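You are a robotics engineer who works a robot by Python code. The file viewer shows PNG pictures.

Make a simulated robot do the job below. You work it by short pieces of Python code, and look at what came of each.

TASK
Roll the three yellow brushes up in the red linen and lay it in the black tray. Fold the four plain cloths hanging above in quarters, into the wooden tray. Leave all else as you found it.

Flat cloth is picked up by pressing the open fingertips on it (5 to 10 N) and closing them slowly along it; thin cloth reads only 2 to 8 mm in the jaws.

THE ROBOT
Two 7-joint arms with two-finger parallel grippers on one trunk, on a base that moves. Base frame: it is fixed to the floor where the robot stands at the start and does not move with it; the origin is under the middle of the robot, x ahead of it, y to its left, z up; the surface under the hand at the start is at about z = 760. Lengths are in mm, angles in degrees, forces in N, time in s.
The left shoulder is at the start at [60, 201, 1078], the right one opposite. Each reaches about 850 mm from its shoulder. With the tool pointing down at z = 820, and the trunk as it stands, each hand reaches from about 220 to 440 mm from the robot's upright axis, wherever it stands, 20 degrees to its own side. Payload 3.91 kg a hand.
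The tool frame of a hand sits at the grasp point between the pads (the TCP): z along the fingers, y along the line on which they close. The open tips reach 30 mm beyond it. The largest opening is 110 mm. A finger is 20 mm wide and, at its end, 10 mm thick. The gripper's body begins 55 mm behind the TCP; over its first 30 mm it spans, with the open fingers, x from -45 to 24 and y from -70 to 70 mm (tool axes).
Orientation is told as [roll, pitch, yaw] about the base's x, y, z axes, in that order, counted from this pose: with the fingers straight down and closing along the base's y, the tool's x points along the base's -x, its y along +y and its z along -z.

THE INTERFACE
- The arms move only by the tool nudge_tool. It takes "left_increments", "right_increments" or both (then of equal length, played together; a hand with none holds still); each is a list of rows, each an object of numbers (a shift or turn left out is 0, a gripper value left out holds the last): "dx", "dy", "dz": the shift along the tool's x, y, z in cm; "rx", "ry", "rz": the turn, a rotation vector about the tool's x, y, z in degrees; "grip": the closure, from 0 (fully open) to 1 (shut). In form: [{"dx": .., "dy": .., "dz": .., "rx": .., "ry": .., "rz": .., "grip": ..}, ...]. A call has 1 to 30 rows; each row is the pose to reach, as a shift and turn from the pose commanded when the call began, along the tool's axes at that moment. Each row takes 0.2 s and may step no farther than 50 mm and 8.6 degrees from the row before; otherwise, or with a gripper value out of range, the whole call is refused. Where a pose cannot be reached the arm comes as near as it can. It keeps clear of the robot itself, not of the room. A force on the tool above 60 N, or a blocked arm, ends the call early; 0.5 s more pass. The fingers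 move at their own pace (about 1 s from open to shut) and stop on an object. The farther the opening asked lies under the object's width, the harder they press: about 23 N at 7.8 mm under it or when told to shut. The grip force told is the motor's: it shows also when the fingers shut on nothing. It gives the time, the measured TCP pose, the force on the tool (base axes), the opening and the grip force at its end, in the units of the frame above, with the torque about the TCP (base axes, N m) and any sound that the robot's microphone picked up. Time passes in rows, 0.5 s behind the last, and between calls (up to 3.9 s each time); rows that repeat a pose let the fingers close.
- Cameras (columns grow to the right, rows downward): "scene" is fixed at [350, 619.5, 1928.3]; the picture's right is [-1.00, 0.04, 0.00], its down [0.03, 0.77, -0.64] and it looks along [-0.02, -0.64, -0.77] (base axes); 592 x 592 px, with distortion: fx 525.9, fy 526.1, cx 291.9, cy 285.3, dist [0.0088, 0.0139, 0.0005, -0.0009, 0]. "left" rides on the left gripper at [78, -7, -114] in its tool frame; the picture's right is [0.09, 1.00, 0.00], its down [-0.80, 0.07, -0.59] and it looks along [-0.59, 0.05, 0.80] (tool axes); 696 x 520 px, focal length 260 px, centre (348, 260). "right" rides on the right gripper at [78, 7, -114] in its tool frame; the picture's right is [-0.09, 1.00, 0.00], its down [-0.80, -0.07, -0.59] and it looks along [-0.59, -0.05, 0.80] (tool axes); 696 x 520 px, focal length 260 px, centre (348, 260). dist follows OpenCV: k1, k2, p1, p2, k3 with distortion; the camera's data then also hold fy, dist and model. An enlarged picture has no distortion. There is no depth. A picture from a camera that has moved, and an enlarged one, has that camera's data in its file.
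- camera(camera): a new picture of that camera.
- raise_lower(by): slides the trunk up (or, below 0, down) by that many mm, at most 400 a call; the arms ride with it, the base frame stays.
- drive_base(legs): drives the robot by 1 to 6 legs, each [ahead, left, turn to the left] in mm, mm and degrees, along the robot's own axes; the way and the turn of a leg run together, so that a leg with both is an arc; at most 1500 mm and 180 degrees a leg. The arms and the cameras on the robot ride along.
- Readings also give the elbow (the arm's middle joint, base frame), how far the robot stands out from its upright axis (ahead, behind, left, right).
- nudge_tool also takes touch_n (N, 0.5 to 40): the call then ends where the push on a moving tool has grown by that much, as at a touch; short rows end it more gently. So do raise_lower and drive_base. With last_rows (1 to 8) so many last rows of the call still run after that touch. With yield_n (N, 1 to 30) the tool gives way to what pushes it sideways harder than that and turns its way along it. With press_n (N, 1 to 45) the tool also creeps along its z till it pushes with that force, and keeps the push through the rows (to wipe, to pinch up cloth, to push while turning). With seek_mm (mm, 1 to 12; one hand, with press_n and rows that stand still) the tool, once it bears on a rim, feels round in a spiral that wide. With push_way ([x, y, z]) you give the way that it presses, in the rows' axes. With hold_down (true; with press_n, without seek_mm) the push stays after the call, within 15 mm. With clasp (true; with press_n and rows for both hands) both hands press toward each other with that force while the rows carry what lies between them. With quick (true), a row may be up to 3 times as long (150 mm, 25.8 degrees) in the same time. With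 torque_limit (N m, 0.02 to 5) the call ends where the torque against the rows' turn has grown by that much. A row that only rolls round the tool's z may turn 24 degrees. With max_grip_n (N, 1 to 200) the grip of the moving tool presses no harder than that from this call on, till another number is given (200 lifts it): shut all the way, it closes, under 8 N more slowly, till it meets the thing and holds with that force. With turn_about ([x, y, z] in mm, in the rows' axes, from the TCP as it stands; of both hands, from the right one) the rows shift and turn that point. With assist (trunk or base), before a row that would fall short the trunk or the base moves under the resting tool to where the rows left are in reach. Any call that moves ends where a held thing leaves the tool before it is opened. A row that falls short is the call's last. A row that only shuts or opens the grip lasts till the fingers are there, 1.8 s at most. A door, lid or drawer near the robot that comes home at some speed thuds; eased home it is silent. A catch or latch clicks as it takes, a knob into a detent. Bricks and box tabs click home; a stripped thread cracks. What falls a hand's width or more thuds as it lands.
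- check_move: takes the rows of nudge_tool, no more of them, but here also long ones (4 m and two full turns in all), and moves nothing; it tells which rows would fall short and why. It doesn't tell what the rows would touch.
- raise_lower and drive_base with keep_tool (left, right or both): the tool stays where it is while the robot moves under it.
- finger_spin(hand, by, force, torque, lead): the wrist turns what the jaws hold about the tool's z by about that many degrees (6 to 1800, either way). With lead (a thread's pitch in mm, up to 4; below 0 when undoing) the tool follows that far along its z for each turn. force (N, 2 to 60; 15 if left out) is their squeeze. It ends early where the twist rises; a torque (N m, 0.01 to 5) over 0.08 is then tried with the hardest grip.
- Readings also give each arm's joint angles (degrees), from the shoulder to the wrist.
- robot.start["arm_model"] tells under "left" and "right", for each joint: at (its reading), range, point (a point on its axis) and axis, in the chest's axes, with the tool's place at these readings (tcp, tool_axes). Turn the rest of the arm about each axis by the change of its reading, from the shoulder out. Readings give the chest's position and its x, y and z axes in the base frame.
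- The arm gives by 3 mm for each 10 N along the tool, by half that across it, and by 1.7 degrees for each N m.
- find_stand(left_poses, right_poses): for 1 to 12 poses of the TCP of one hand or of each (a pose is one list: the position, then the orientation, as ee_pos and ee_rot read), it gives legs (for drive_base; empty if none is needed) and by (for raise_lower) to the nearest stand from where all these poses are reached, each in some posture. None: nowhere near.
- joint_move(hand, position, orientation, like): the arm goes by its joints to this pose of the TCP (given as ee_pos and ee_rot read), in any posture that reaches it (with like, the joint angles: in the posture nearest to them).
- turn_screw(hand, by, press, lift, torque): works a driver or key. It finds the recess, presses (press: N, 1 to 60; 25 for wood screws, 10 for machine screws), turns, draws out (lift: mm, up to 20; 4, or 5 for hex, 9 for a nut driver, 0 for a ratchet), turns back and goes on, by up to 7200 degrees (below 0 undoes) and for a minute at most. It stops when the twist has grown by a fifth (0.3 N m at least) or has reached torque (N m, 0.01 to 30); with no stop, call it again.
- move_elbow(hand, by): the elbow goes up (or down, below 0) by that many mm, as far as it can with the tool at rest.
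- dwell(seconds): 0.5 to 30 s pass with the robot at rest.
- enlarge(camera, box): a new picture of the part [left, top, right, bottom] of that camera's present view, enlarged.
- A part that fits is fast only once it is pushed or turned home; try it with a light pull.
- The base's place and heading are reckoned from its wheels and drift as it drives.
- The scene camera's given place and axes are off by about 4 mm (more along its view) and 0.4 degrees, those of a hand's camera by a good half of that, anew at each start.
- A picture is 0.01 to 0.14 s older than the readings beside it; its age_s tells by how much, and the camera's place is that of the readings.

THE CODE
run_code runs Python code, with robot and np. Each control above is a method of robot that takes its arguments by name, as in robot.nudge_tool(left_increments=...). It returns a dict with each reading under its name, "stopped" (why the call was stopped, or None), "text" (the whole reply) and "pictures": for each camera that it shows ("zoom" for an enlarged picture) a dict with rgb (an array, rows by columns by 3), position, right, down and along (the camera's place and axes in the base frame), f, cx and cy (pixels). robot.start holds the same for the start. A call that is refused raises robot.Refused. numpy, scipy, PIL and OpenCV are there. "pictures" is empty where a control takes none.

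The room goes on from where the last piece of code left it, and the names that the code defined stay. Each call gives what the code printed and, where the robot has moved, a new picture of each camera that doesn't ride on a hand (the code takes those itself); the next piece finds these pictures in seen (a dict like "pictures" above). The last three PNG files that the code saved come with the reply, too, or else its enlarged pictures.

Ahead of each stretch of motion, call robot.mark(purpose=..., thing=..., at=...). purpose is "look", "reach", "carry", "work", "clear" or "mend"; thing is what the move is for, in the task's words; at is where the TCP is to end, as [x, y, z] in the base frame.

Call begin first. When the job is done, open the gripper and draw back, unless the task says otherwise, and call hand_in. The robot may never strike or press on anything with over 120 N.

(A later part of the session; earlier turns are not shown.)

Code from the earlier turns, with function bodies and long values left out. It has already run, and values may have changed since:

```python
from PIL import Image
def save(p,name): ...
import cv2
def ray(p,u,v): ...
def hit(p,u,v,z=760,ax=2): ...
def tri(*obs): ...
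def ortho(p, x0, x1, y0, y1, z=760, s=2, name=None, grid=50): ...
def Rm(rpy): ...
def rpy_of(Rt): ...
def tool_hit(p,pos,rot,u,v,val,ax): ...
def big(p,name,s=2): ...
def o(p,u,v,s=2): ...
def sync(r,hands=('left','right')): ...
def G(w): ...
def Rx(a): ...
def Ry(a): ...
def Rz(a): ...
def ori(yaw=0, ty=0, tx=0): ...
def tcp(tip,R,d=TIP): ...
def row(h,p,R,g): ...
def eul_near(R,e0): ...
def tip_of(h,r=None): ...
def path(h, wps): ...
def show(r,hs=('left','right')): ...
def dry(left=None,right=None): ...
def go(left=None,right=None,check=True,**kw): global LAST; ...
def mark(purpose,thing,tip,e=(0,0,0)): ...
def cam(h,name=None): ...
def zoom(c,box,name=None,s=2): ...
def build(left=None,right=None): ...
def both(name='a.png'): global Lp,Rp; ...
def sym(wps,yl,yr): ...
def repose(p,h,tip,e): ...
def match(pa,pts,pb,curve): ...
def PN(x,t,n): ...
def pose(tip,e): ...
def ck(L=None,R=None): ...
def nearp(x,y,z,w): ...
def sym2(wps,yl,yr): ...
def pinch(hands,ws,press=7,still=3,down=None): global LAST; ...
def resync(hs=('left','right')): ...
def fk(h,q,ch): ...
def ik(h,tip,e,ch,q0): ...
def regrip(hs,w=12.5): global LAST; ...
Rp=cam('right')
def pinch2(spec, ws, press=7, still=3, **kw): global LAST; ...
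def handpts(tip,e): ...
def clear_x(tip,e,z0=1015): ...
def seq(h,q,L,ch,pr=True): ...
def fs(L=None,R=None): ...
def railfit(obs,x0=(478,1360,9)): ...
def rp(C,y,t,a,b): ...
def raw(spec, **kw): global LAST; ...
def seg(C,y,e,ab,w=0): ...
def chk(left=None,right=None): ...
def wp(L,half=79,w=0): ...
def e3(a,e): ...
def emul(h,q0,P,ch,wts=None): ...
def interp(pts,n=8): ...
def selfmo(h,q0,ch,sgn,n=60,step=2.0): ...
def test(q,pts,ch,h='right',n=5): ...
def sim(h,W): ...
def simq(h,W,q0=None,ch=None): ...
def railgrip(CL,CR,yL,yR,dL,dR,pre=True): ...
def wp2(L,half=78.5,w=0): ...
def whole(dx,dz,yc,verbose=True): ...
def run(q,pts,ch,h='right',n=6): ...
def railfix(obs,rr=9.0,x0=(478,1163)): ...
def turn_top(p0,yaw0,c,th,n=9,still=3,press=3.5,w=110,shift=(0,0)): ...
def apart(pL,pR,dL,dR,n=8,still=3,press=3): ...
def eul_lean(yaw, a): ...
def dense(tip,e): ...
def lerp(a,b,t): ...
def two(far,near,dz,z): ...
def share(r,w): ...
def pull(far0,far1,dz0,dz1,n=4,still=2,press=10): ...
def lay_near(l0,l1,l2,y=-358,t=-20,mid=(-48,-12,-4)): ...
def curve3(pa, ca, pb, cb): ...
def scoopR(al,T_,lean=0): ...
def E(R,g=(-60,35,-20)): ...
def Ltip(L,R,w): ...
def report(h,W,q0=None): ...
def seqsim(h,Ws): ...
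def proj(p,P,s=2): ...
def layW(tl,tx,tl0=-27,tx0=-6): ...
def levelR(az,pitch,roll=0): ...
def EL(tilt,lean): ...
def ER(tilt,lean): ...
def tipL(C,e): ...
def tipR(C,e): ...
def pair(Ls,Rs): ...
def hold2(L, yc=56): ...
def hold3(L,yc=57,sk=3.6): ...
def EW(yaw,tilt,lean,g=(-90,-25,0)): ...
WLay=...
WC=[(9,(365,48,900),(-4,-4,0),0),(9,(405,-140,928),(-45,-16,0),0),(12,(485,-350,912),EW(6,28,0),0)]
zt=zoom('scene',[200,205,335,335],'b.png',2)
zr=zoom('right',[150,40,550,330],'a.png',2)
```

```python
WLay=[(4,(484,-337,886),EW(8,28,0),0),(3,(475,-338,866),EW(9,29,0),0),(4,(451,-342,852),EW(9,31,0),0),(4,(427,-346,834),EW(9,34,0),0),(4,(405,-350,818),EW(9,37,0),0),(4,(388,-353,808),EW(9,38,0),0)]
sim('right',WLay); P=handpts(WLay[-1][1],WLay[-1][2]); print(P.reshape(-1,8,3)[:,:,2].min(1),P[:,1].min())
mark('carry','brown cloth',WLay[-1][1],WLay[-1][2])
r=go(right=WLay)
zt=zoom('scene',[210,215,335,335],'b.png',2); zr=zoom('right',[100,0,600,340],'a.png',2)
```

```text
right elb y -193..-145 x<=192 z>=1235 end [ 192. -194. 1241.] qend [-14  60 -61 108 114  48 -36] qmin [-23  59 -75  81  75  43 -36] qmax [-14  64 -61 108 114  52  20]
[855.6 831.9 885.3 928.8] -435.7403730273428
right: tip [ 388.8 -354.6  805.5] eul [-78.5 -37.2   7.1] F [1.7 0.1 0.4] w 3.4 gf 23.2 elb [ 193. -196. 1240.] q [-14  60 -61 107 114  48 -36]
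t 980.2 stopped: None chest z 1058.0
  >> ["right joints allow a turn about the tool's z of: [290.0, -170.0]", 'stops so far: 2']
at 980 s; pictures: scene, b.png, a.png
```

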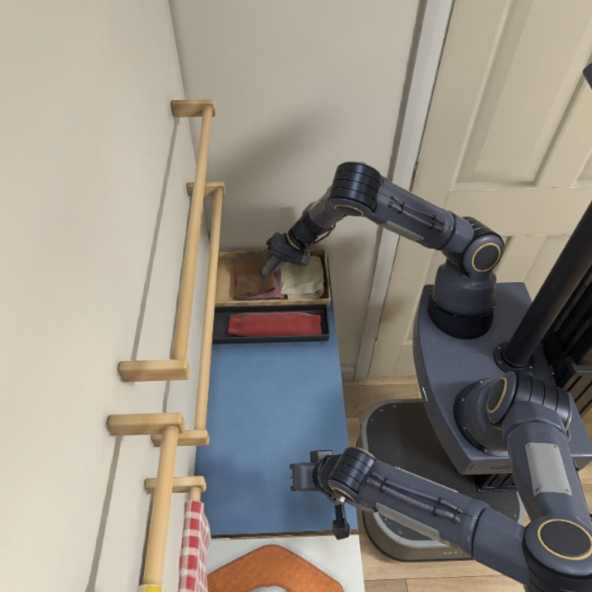

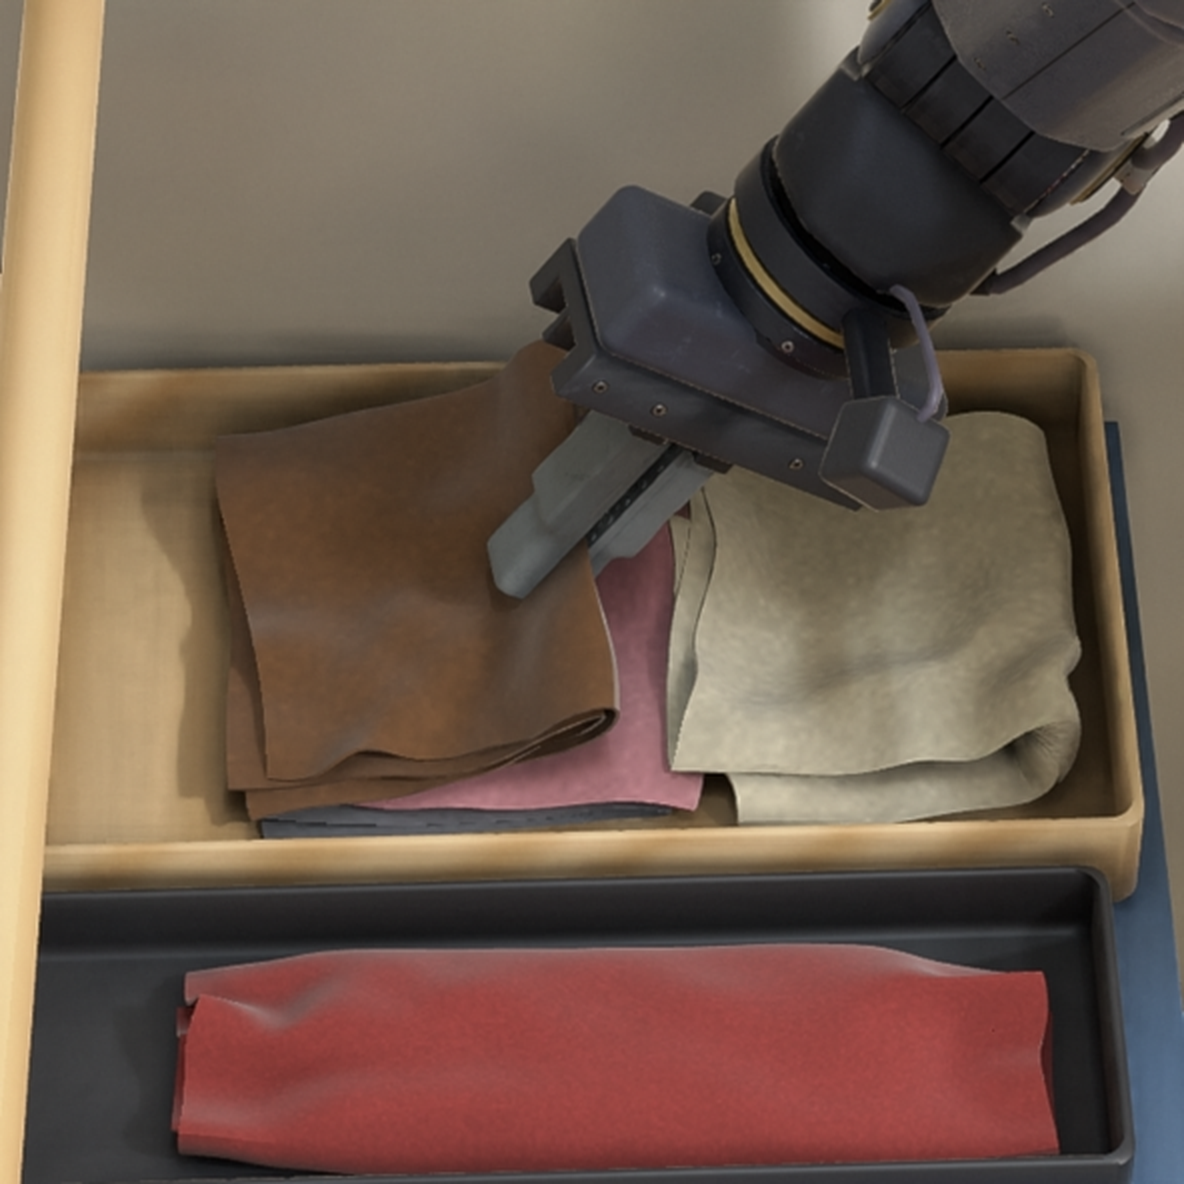

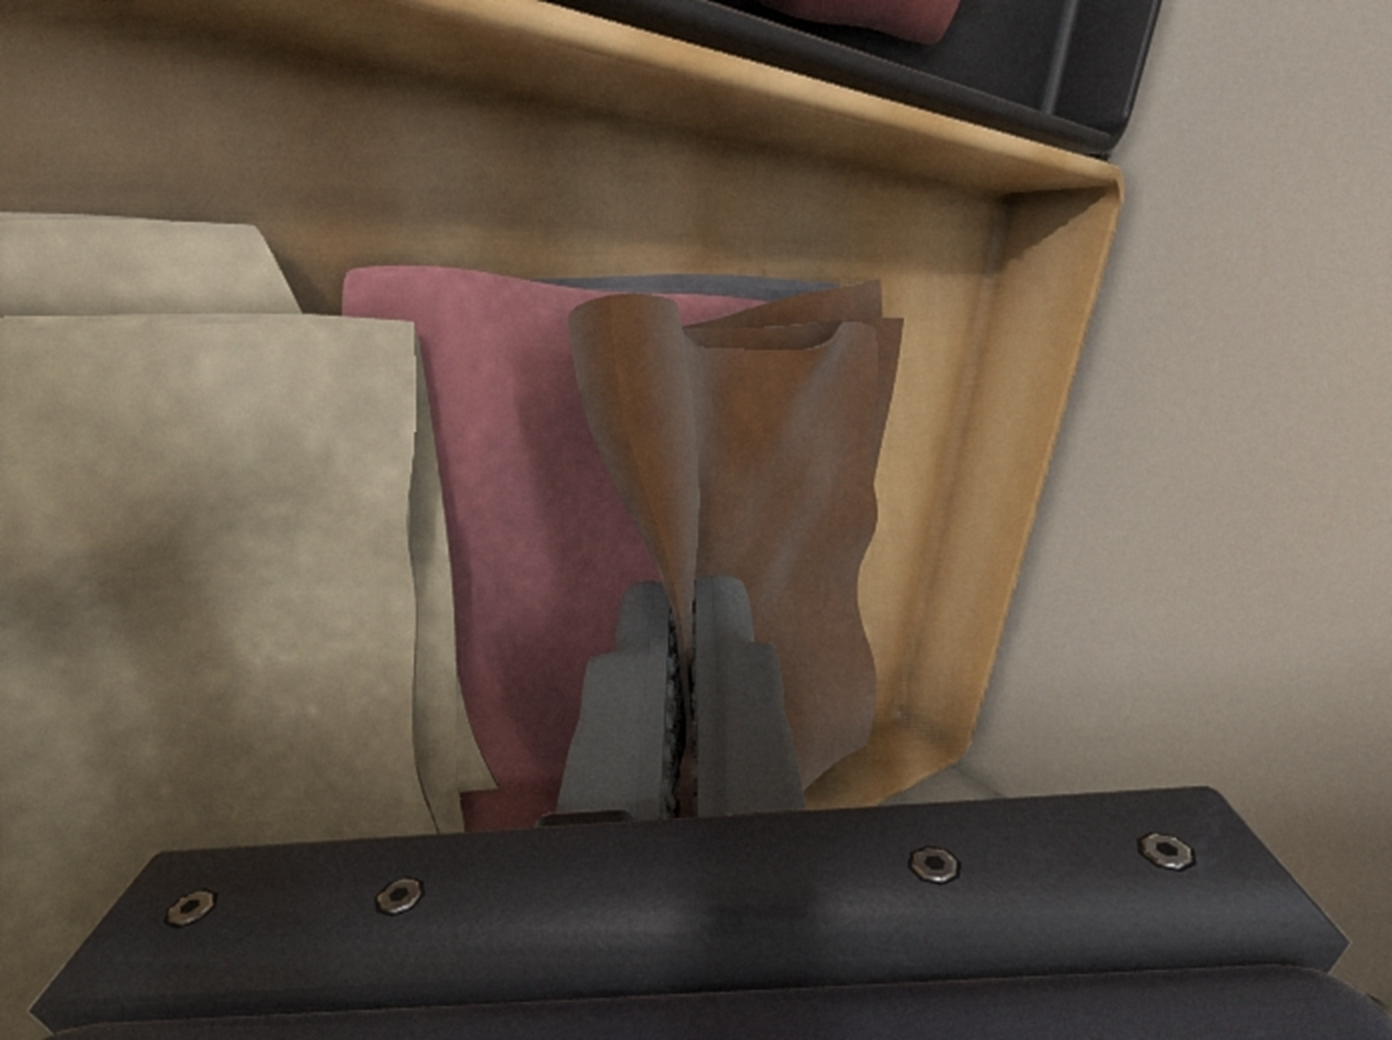

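```python
print('far wall corner',tri(o(zt,217,437),o(zr,868,745)))
print('hem corners',tri(o(zt,247,818),o(zr,880,281)),tri(o(zt,228,789),o(zr,903,319)),tri(o(zt,267,779),o(zr,876,328)))
print('ridge hem end',tri(o(zt,612,712),o(zr,620,294)))
for zz in (800,810,820,830,840): print(zz,hit(*o(zt,535,342),zz),hit(*o(zt,400,402),zz))
print('rim',hit(*o(zt,400,372),797),hit(*o(zt,400,363),797),hit(*o(zr,900,785),797))
zt2=zoom('scene',[225,240,295,305],'a.png',2)
```

```text
far wall corner (array([ 483.8, -430.1,  791.8]), [1.5, 1.5])
hem corners (array([ 470. , -288.9,  779.3]), [2.2, 2.2]) (array([ 475.8, -297. ,  783.6]), [1.7, 1.7]) (array([ 464.3, -299.2,  784.7]), [1.9, 1.9])
ridge hem end (array([ 362.4, -292.8,  820.4]), [1.0, 1.0])
800 [ 384.9 -461.2  800. ] [ 426.8 -437.1  800. ]
810 [ 384.6 -451.6  810. ] [ 426.1 -427.7  810. ]
820 [ 384.3 -442.   820. ] [ 425.4 -418.4  820. ]
830 [ 384.  -432.4  830. ] [ 424.8 -409.   830. ]
840 [ 383.7 -422.9  840. ] [ 424.1 -399.7  840. ]
rim [ 427.1 -452.7  797. ] [ 427.2 -456.6  797. ] [ 500.1 -449.6  797. ]
at 980 s; pictures: a.png
```

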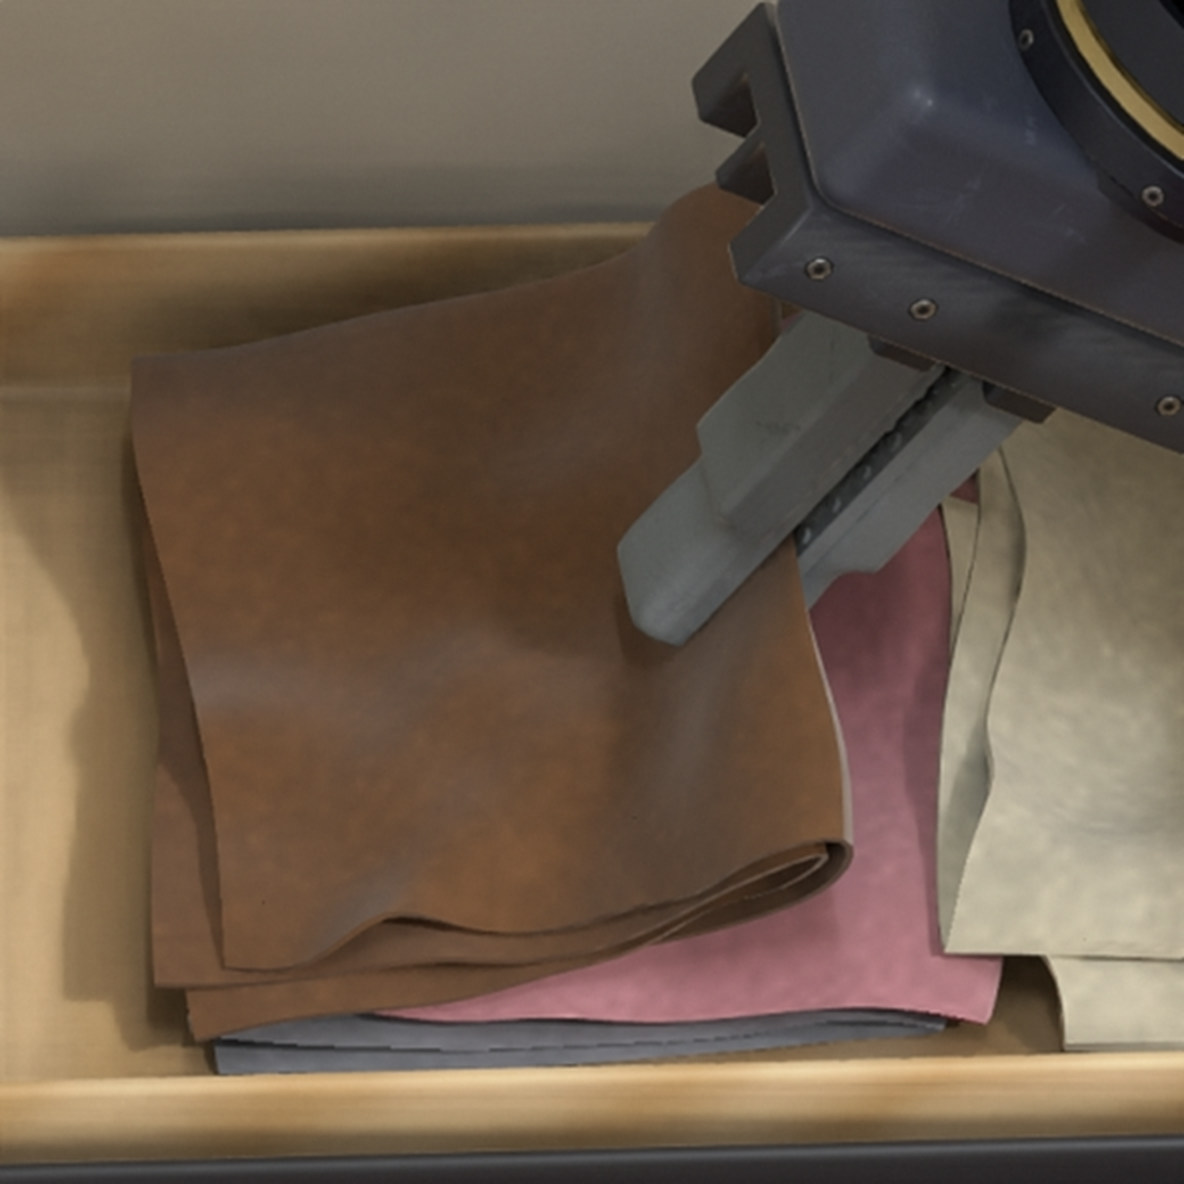

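```python
e1=EW(9,41,0); zt_=ori(*e1)[:,2]
W=[(3,(382,-354,807),e1,0),(2,(380,-354,811),e1,14),(1,(378,-354,813),e1,22),(5,(346,-359,838),e1,24),(5,(318,-350,885),EW(9,34,0),26)]
sim('right',W); print([handpts(w[1],w[2])[:,2].min().round() for w in W])
mark('clear','brown cloth',W[-1][1],W[-1][2])
r=go(right=W)
zt=zoom('scene',[210,215,335,335],'b.png',2); both('a.png')
```

```text
right elb y -203..-180 x<=195 z>=1237 end [ 123. -181. 1319.] qend [-27  45 -75 120  96  46 -28] qmin [-27  45 -75 109  96  46 -44] qmax [-13  60 -61 120 120  53 -28]
[np.float64(825.0), np.float64(829.0), np.float64(831.0), np.float64(856.0), np.float64(916.0)]
right: tip [ 318.  -351.8  882.5] eul [-79.2 -33.7   6.4] F [ 1.4 -0.3  0.5] w 25.5 gf 0.1 elb [ 125. -181. 1315.] q [-27  46 -75 120  96  47 -28]
t 983.8 stopped: None chest z 1057.0
  >> ["right joints allow a turn about the tool's z of: [200.0, -150.0]", 'stops so far: 2']
at 984 s; pictures: scene, b.png, a.png
```

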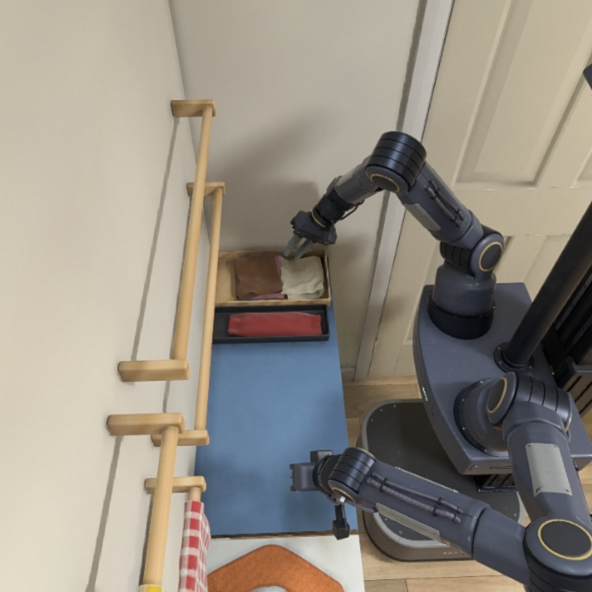

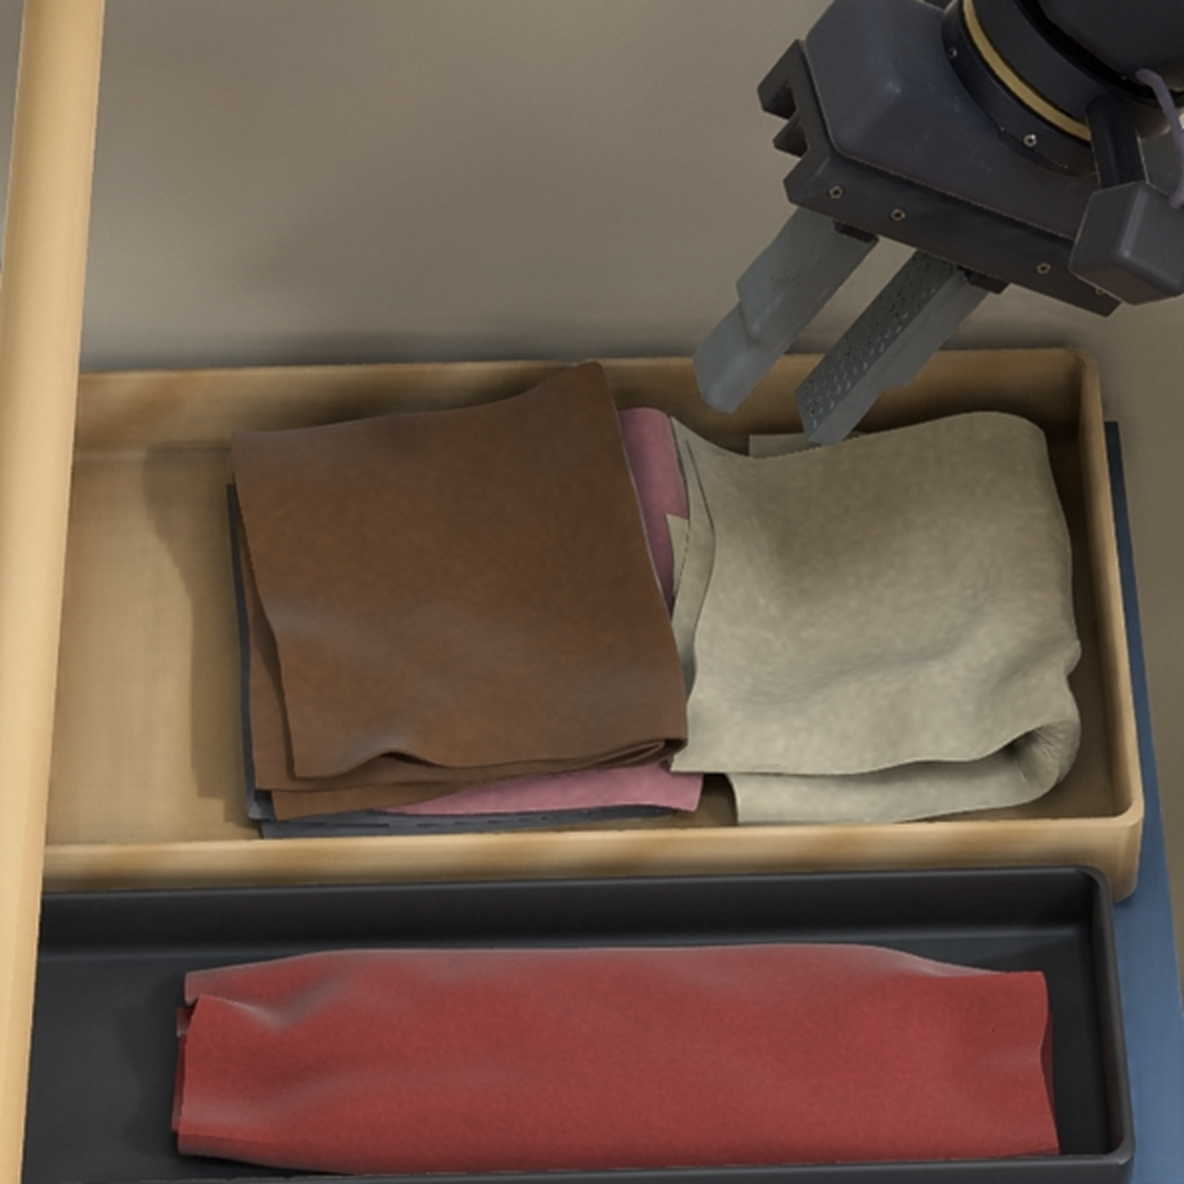

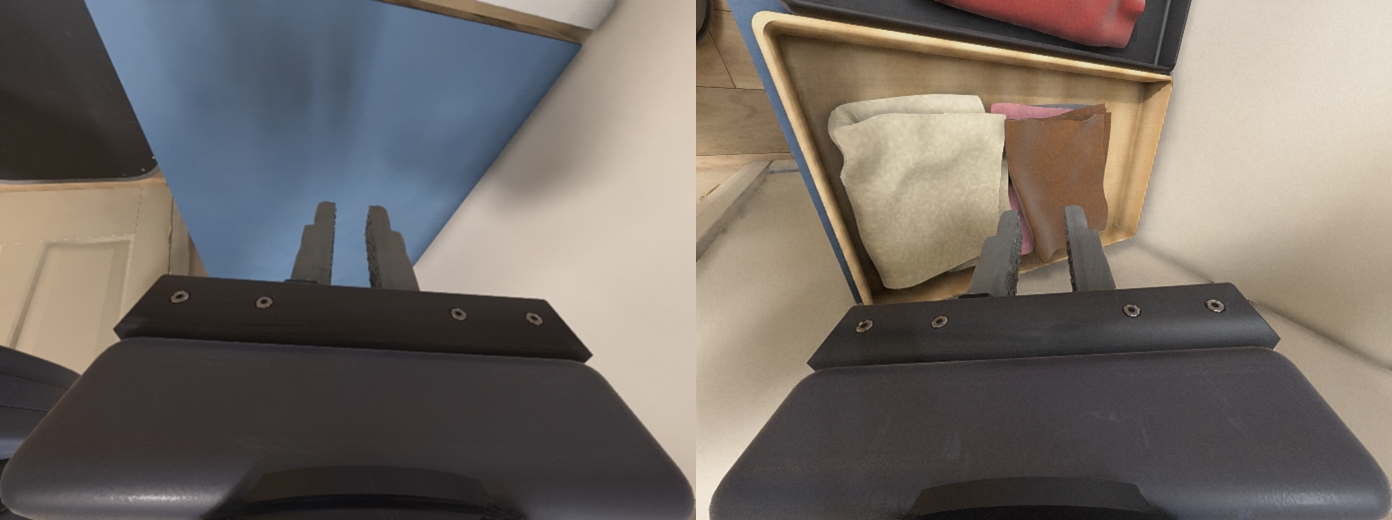

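```python
zr=zoom('right',[110,60,450,315],'a.png',2); zt2=zoom('scene',[225,240,295,305],'b.png',2)
print(tri(o(zt,592,364),(Rp,1045-696,263)))
print(tri(o(zt,684,742),(Rp,1006-696,121)))
print(tri(o(zt,296,775),(Rp,1103-696,114)))
```

```text
(array([ 366.7, -431.5,  818.9]), [1.2, 1.2])
(array([ 341.2, -302.7,  792.9]), [1.7, 1.7])
(array([ 454.9, -297.4,  787.5]), [2.7, 2.7])
at 984 s; pictures: a.png, b.png
```

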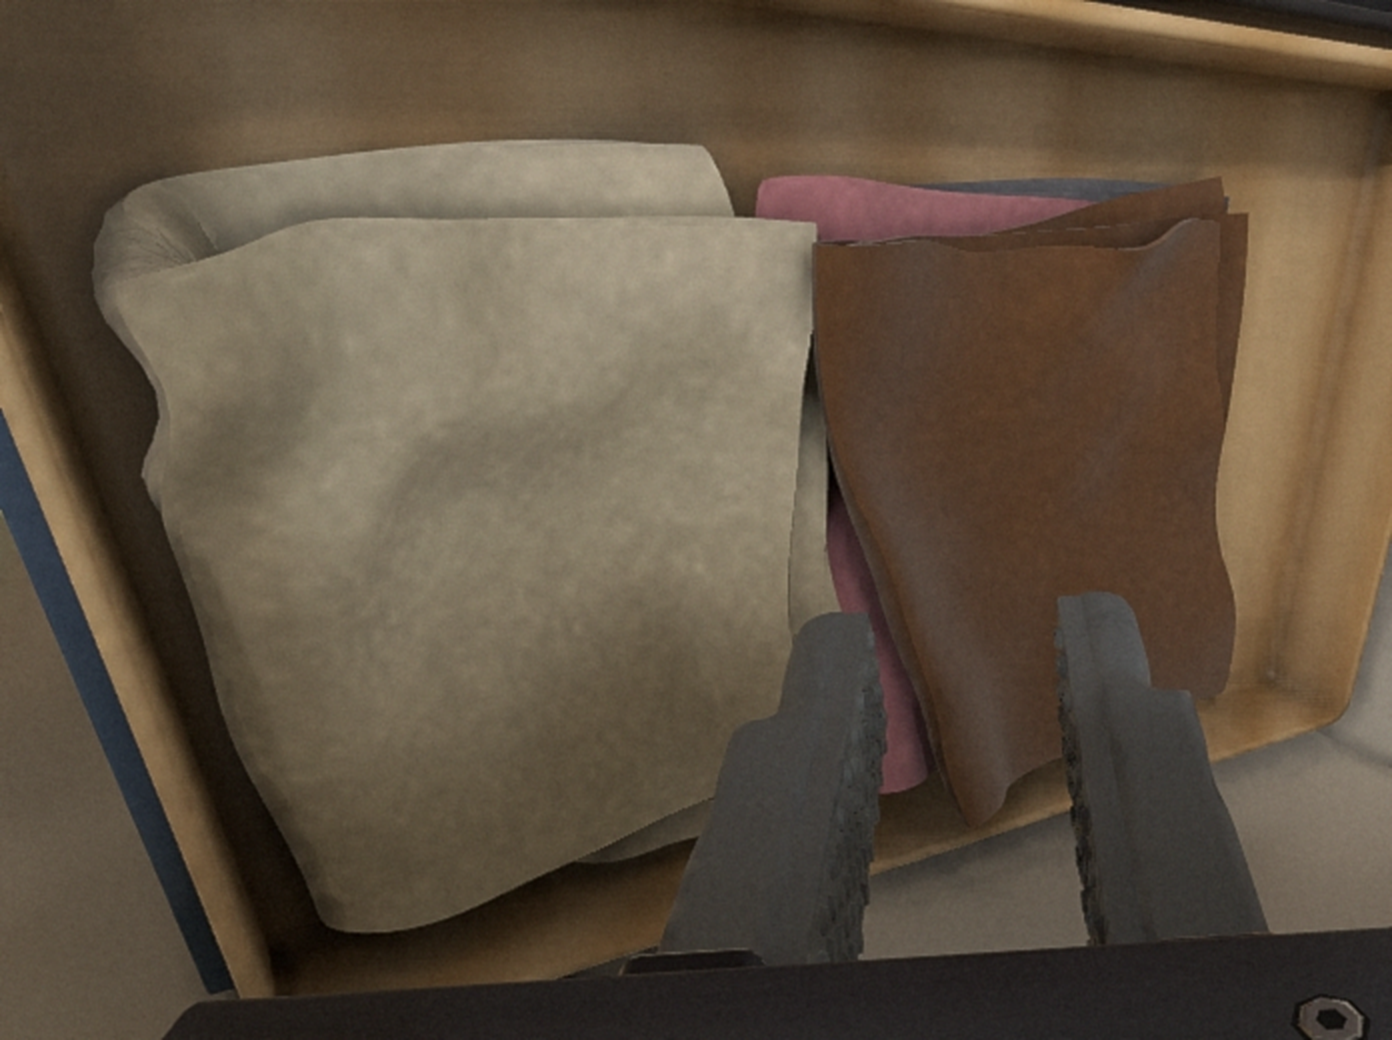

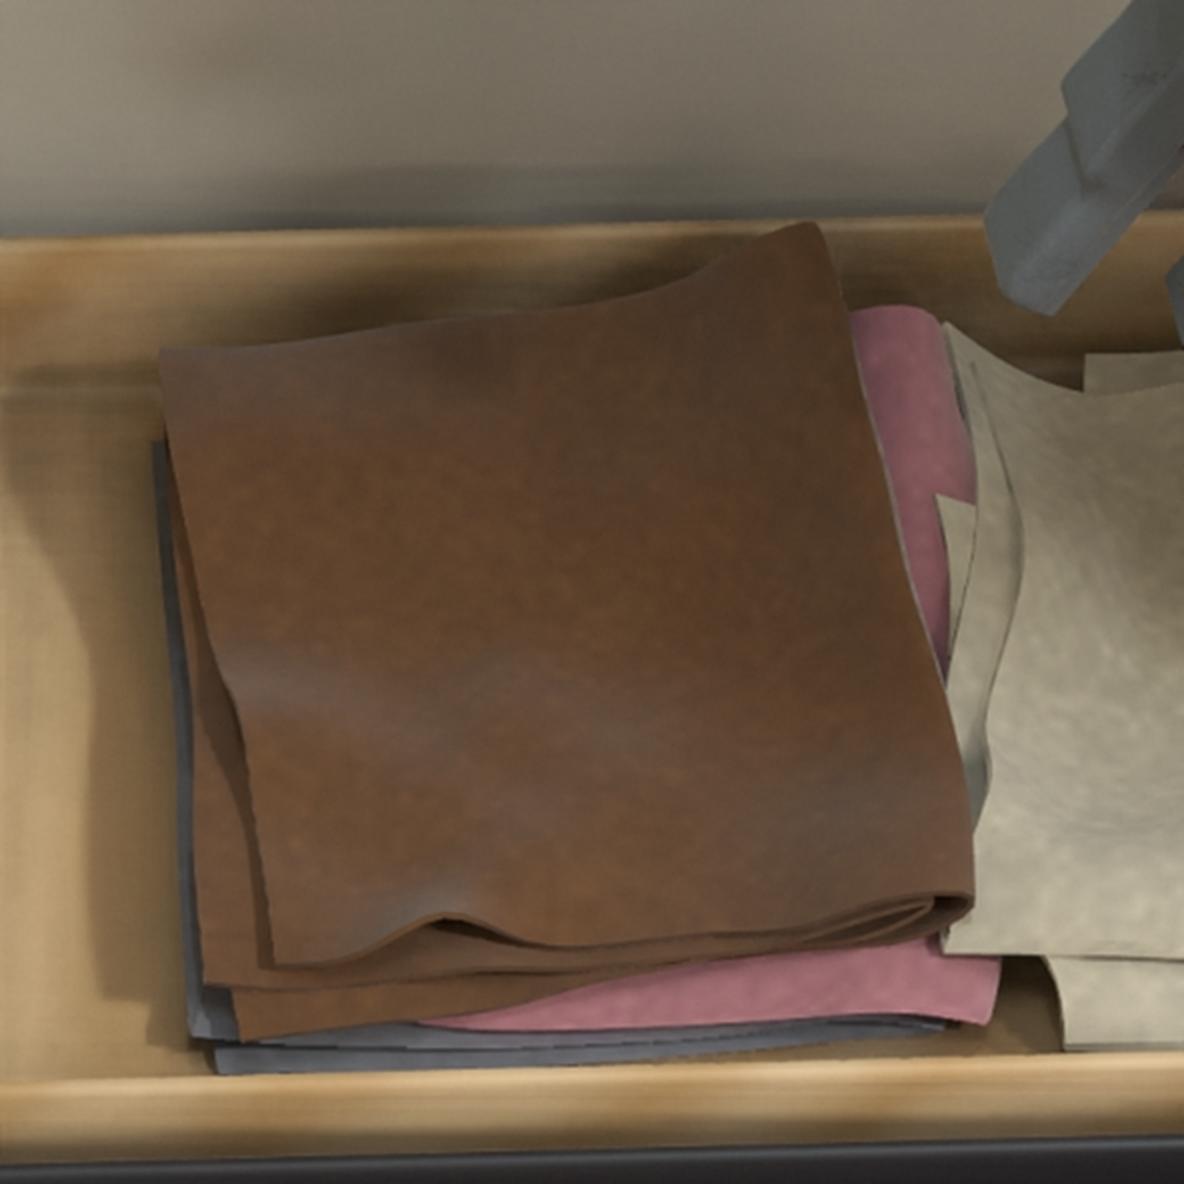

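```python
WR=[(10,(245,-270,960),(-70,-24,4),110)]
WL=[(10,(250,250,950),(-80,-20,-10),110)]
sim('right',WR); sim('left',WL)
mark('clear','brown cloth',WR[-1][1],WR[-1][2])
r=go(WL,WR)
zt=zoom('scene',[195,225,345,375],'b.png',2); zs=zoom('scene',[90,340,380,592],'c.png',2); both('a.png')
```

```text
right elb y -172..-72 x<=116 z>=1321 end [   8.  -72. 1353.] qend [ -66   46 -103  129   66   48   -4] qmin [ -66   42 -103  121   66   43  -27] qmax [-30  46 -77 129  94  48  -4]
left elb y 424..481 x<=9 z>=1214 end [ -73.  424. 1310.] qend [ 81  22  83 126 -51  41 -48] qmin [ 64  22  63 116 -66  37 -52] qmax [ 81  44  83 126 -51  41 -47]
left: tip [249.4 249.7 950.2] eul [-79.9 -20.1  -9.8] F [ 0.2  0.4 -0.2] w 110.2 gf 0.1 elb [ -74.  422. 1312.] q [ 82  21  85 126 -50  40 -47]
right: tip [ 245.2 -272.3  957.5] eul [-69.8 -24.1   4.1] F [ 1.4 -0.4  0.4] w 110.2 gf 0.1 elb [  12.  -74. 1352.] q [ -65   47 -103  129   67   49   -6]
t 986.4 stopped: None chest z 1057.4
  >> ["left joints allow a turn about the tool's z of: [140.0, -250.0]", "right joints allow a turn about the tool's z of: [180.0, -240.0]", 'stops so far: 2']
at 986 s; pictures: scene, b.png, c.png, a.png
```

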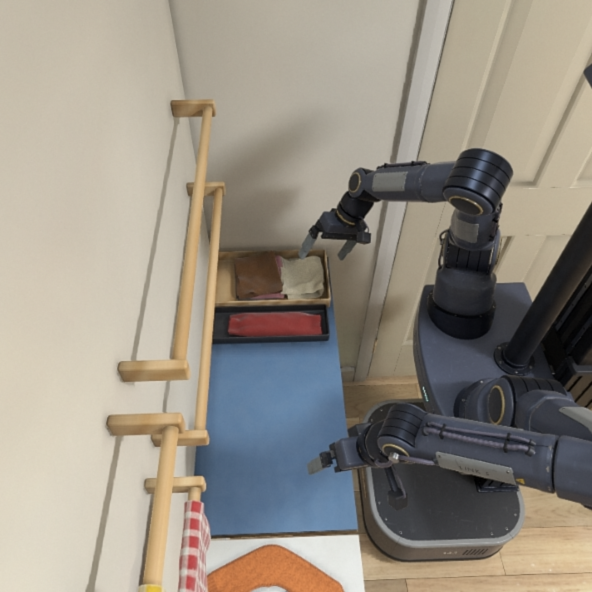

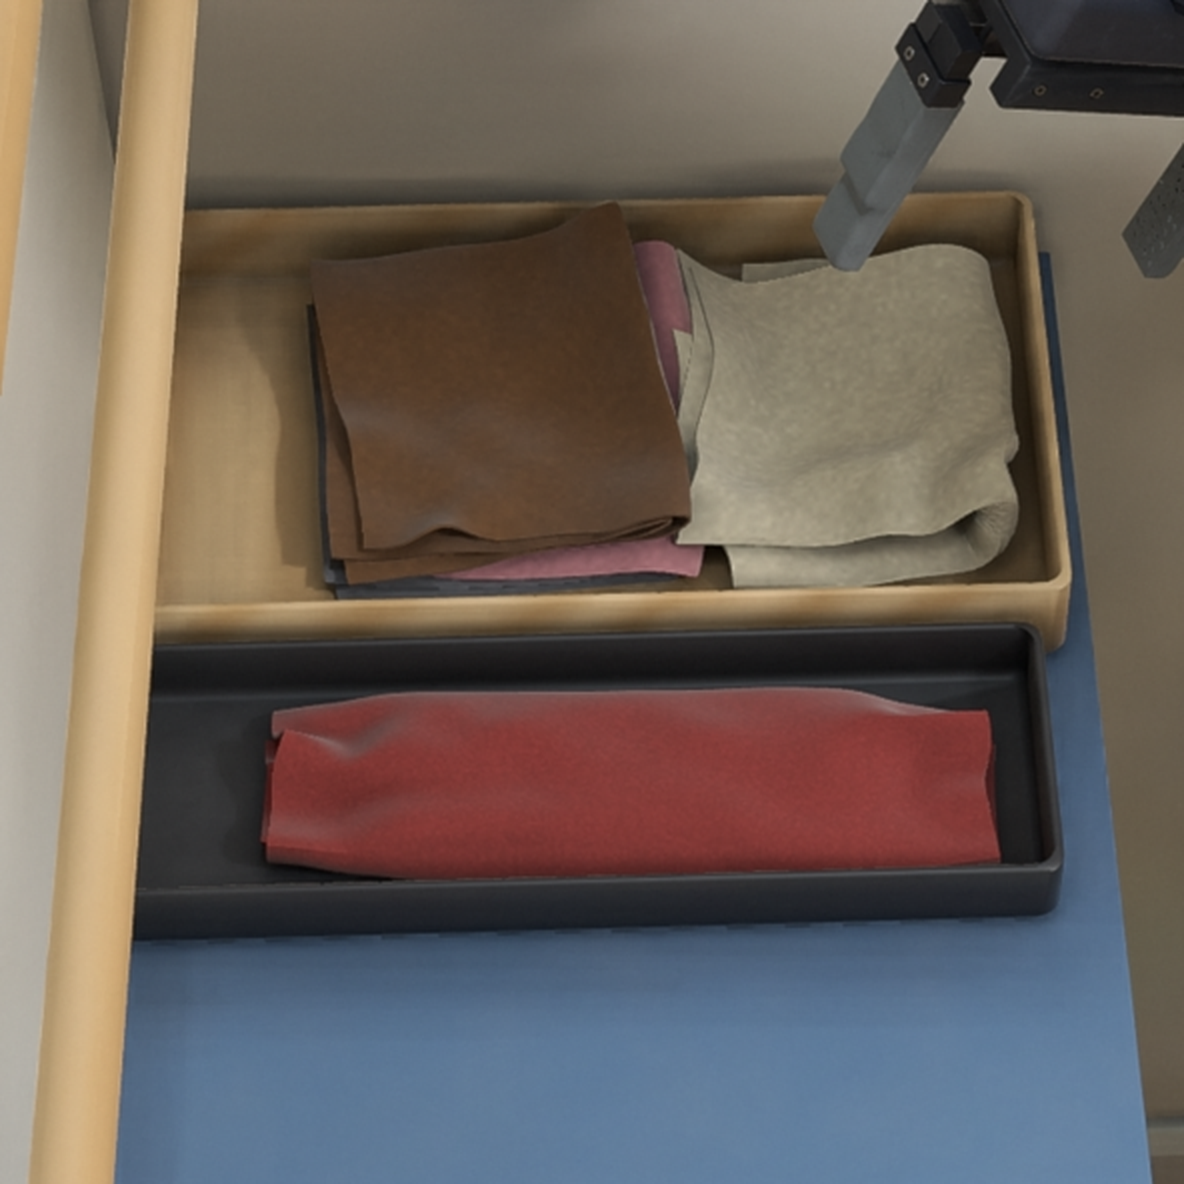

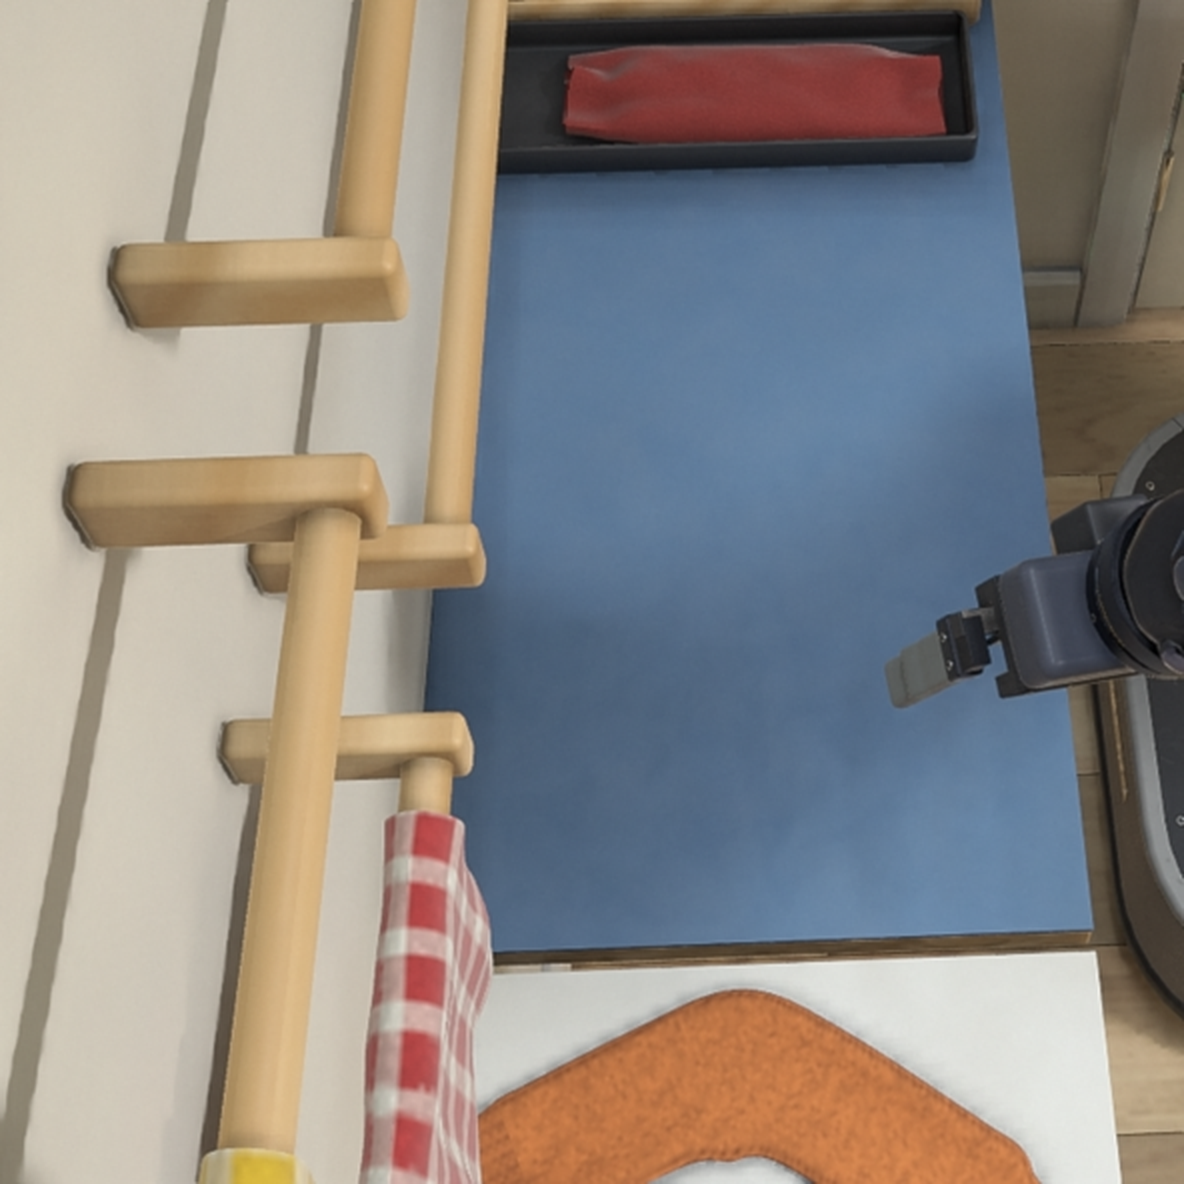

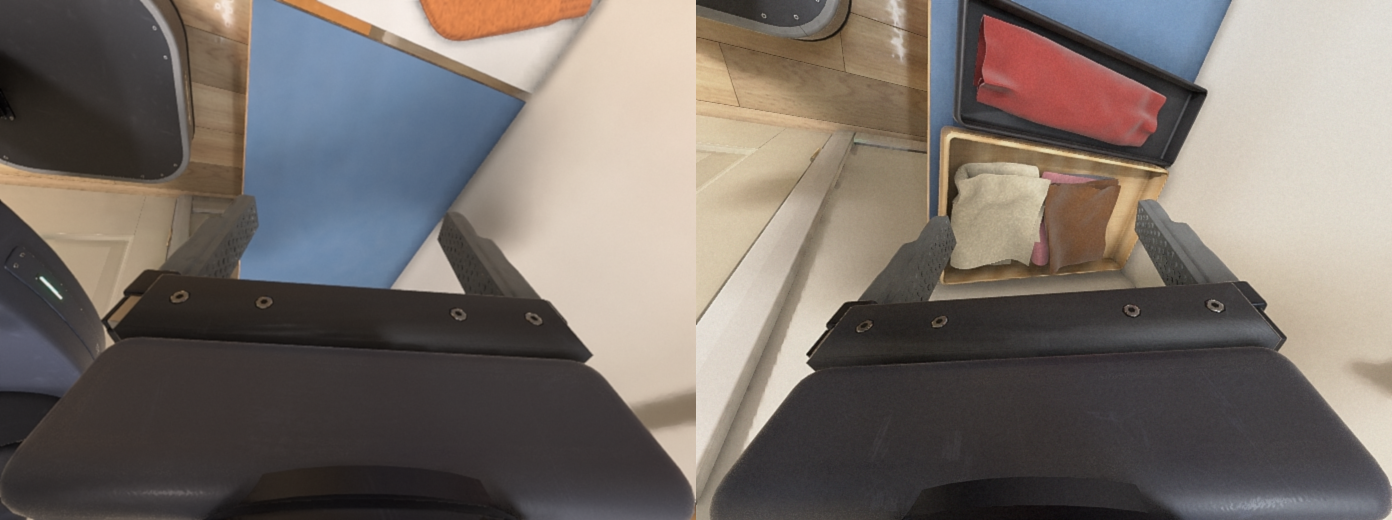

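```python
s0=robot.start['pictures']['scene']['rgb']; s1=cam('scene')['rgb']
Image.fromarray(cv2.resize(np.hstack([s0[60:,90:400],s1[60:,90:400]]),None,fx=2,fy=2,interpolation=cv2.INTER_CUBIC)).save('a.png')
zr=zoom('right',[230,0,520,300],'b.png',2)
```

```text
at 986 s; pictures: a.png, b.png
```

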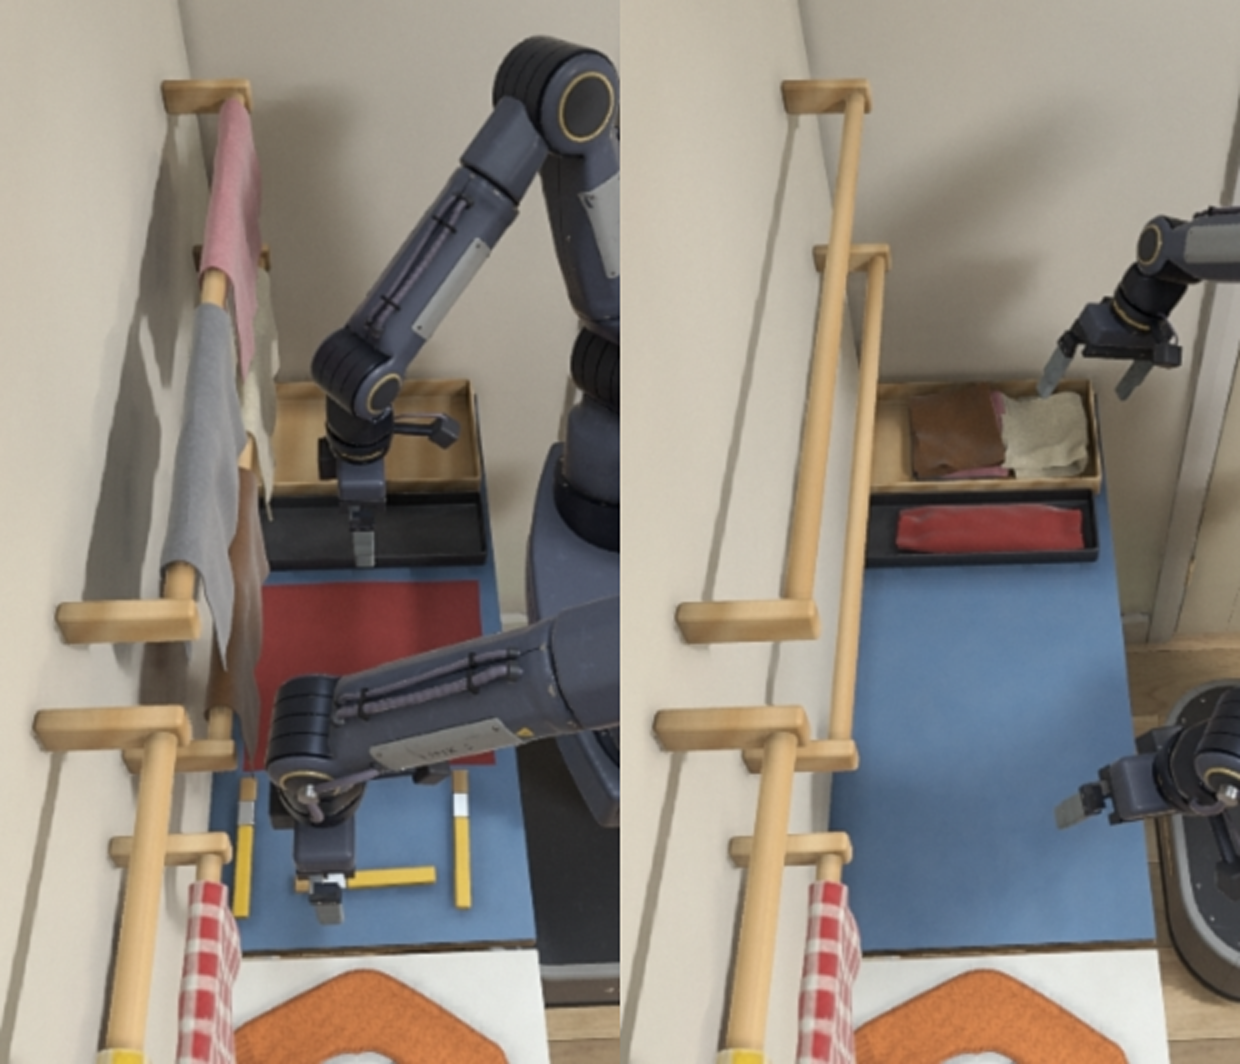

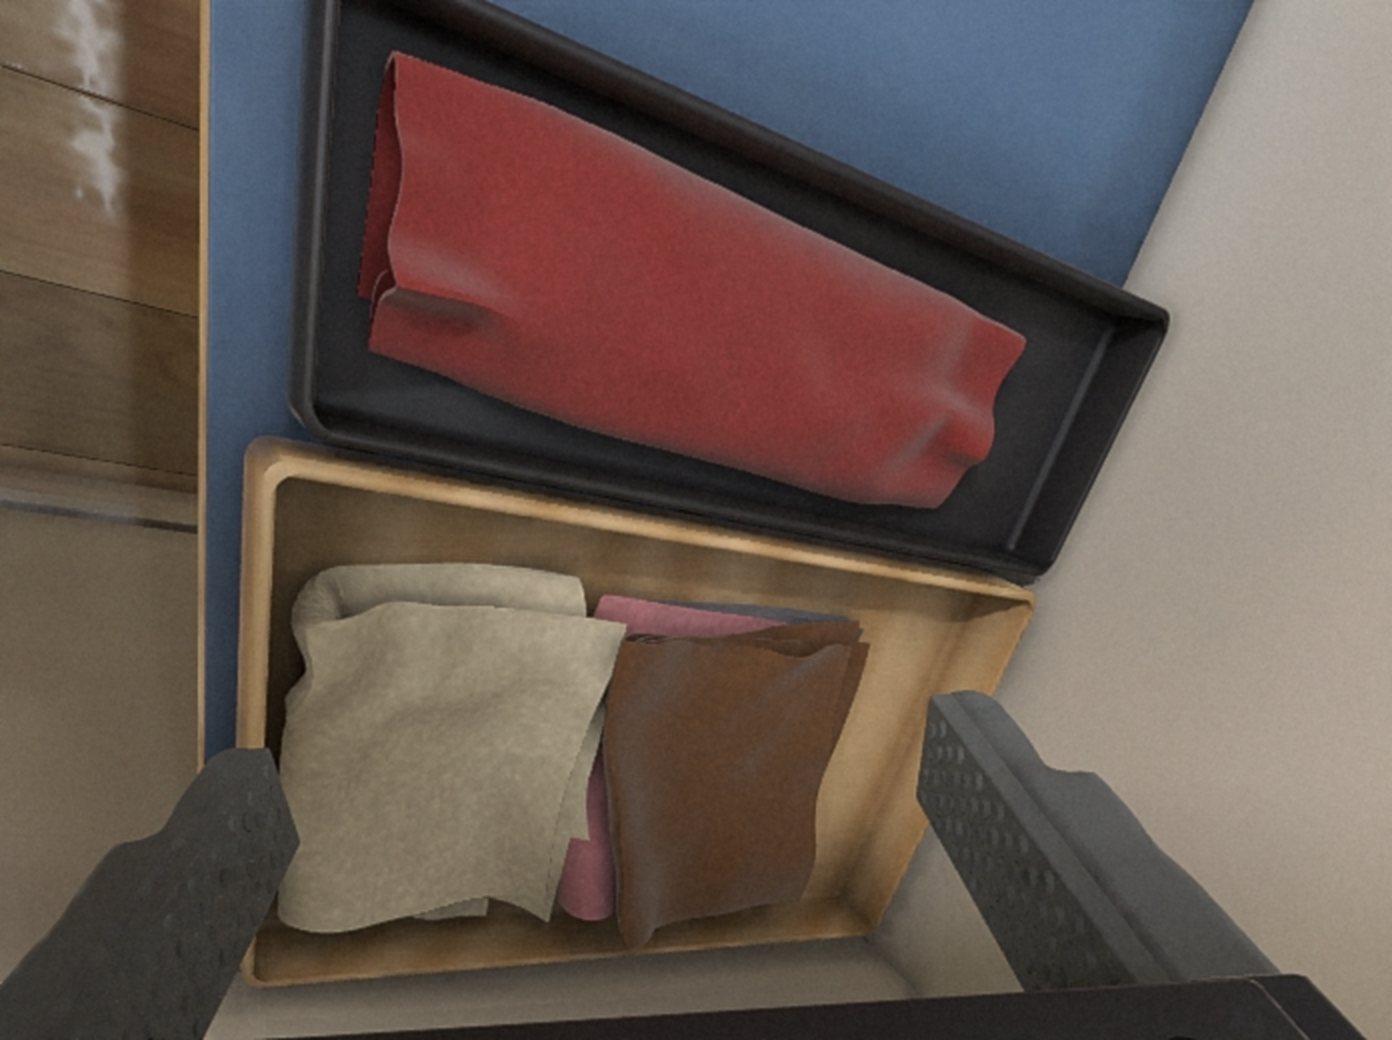

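Request:
hand_in()

```text
Handed in.
```

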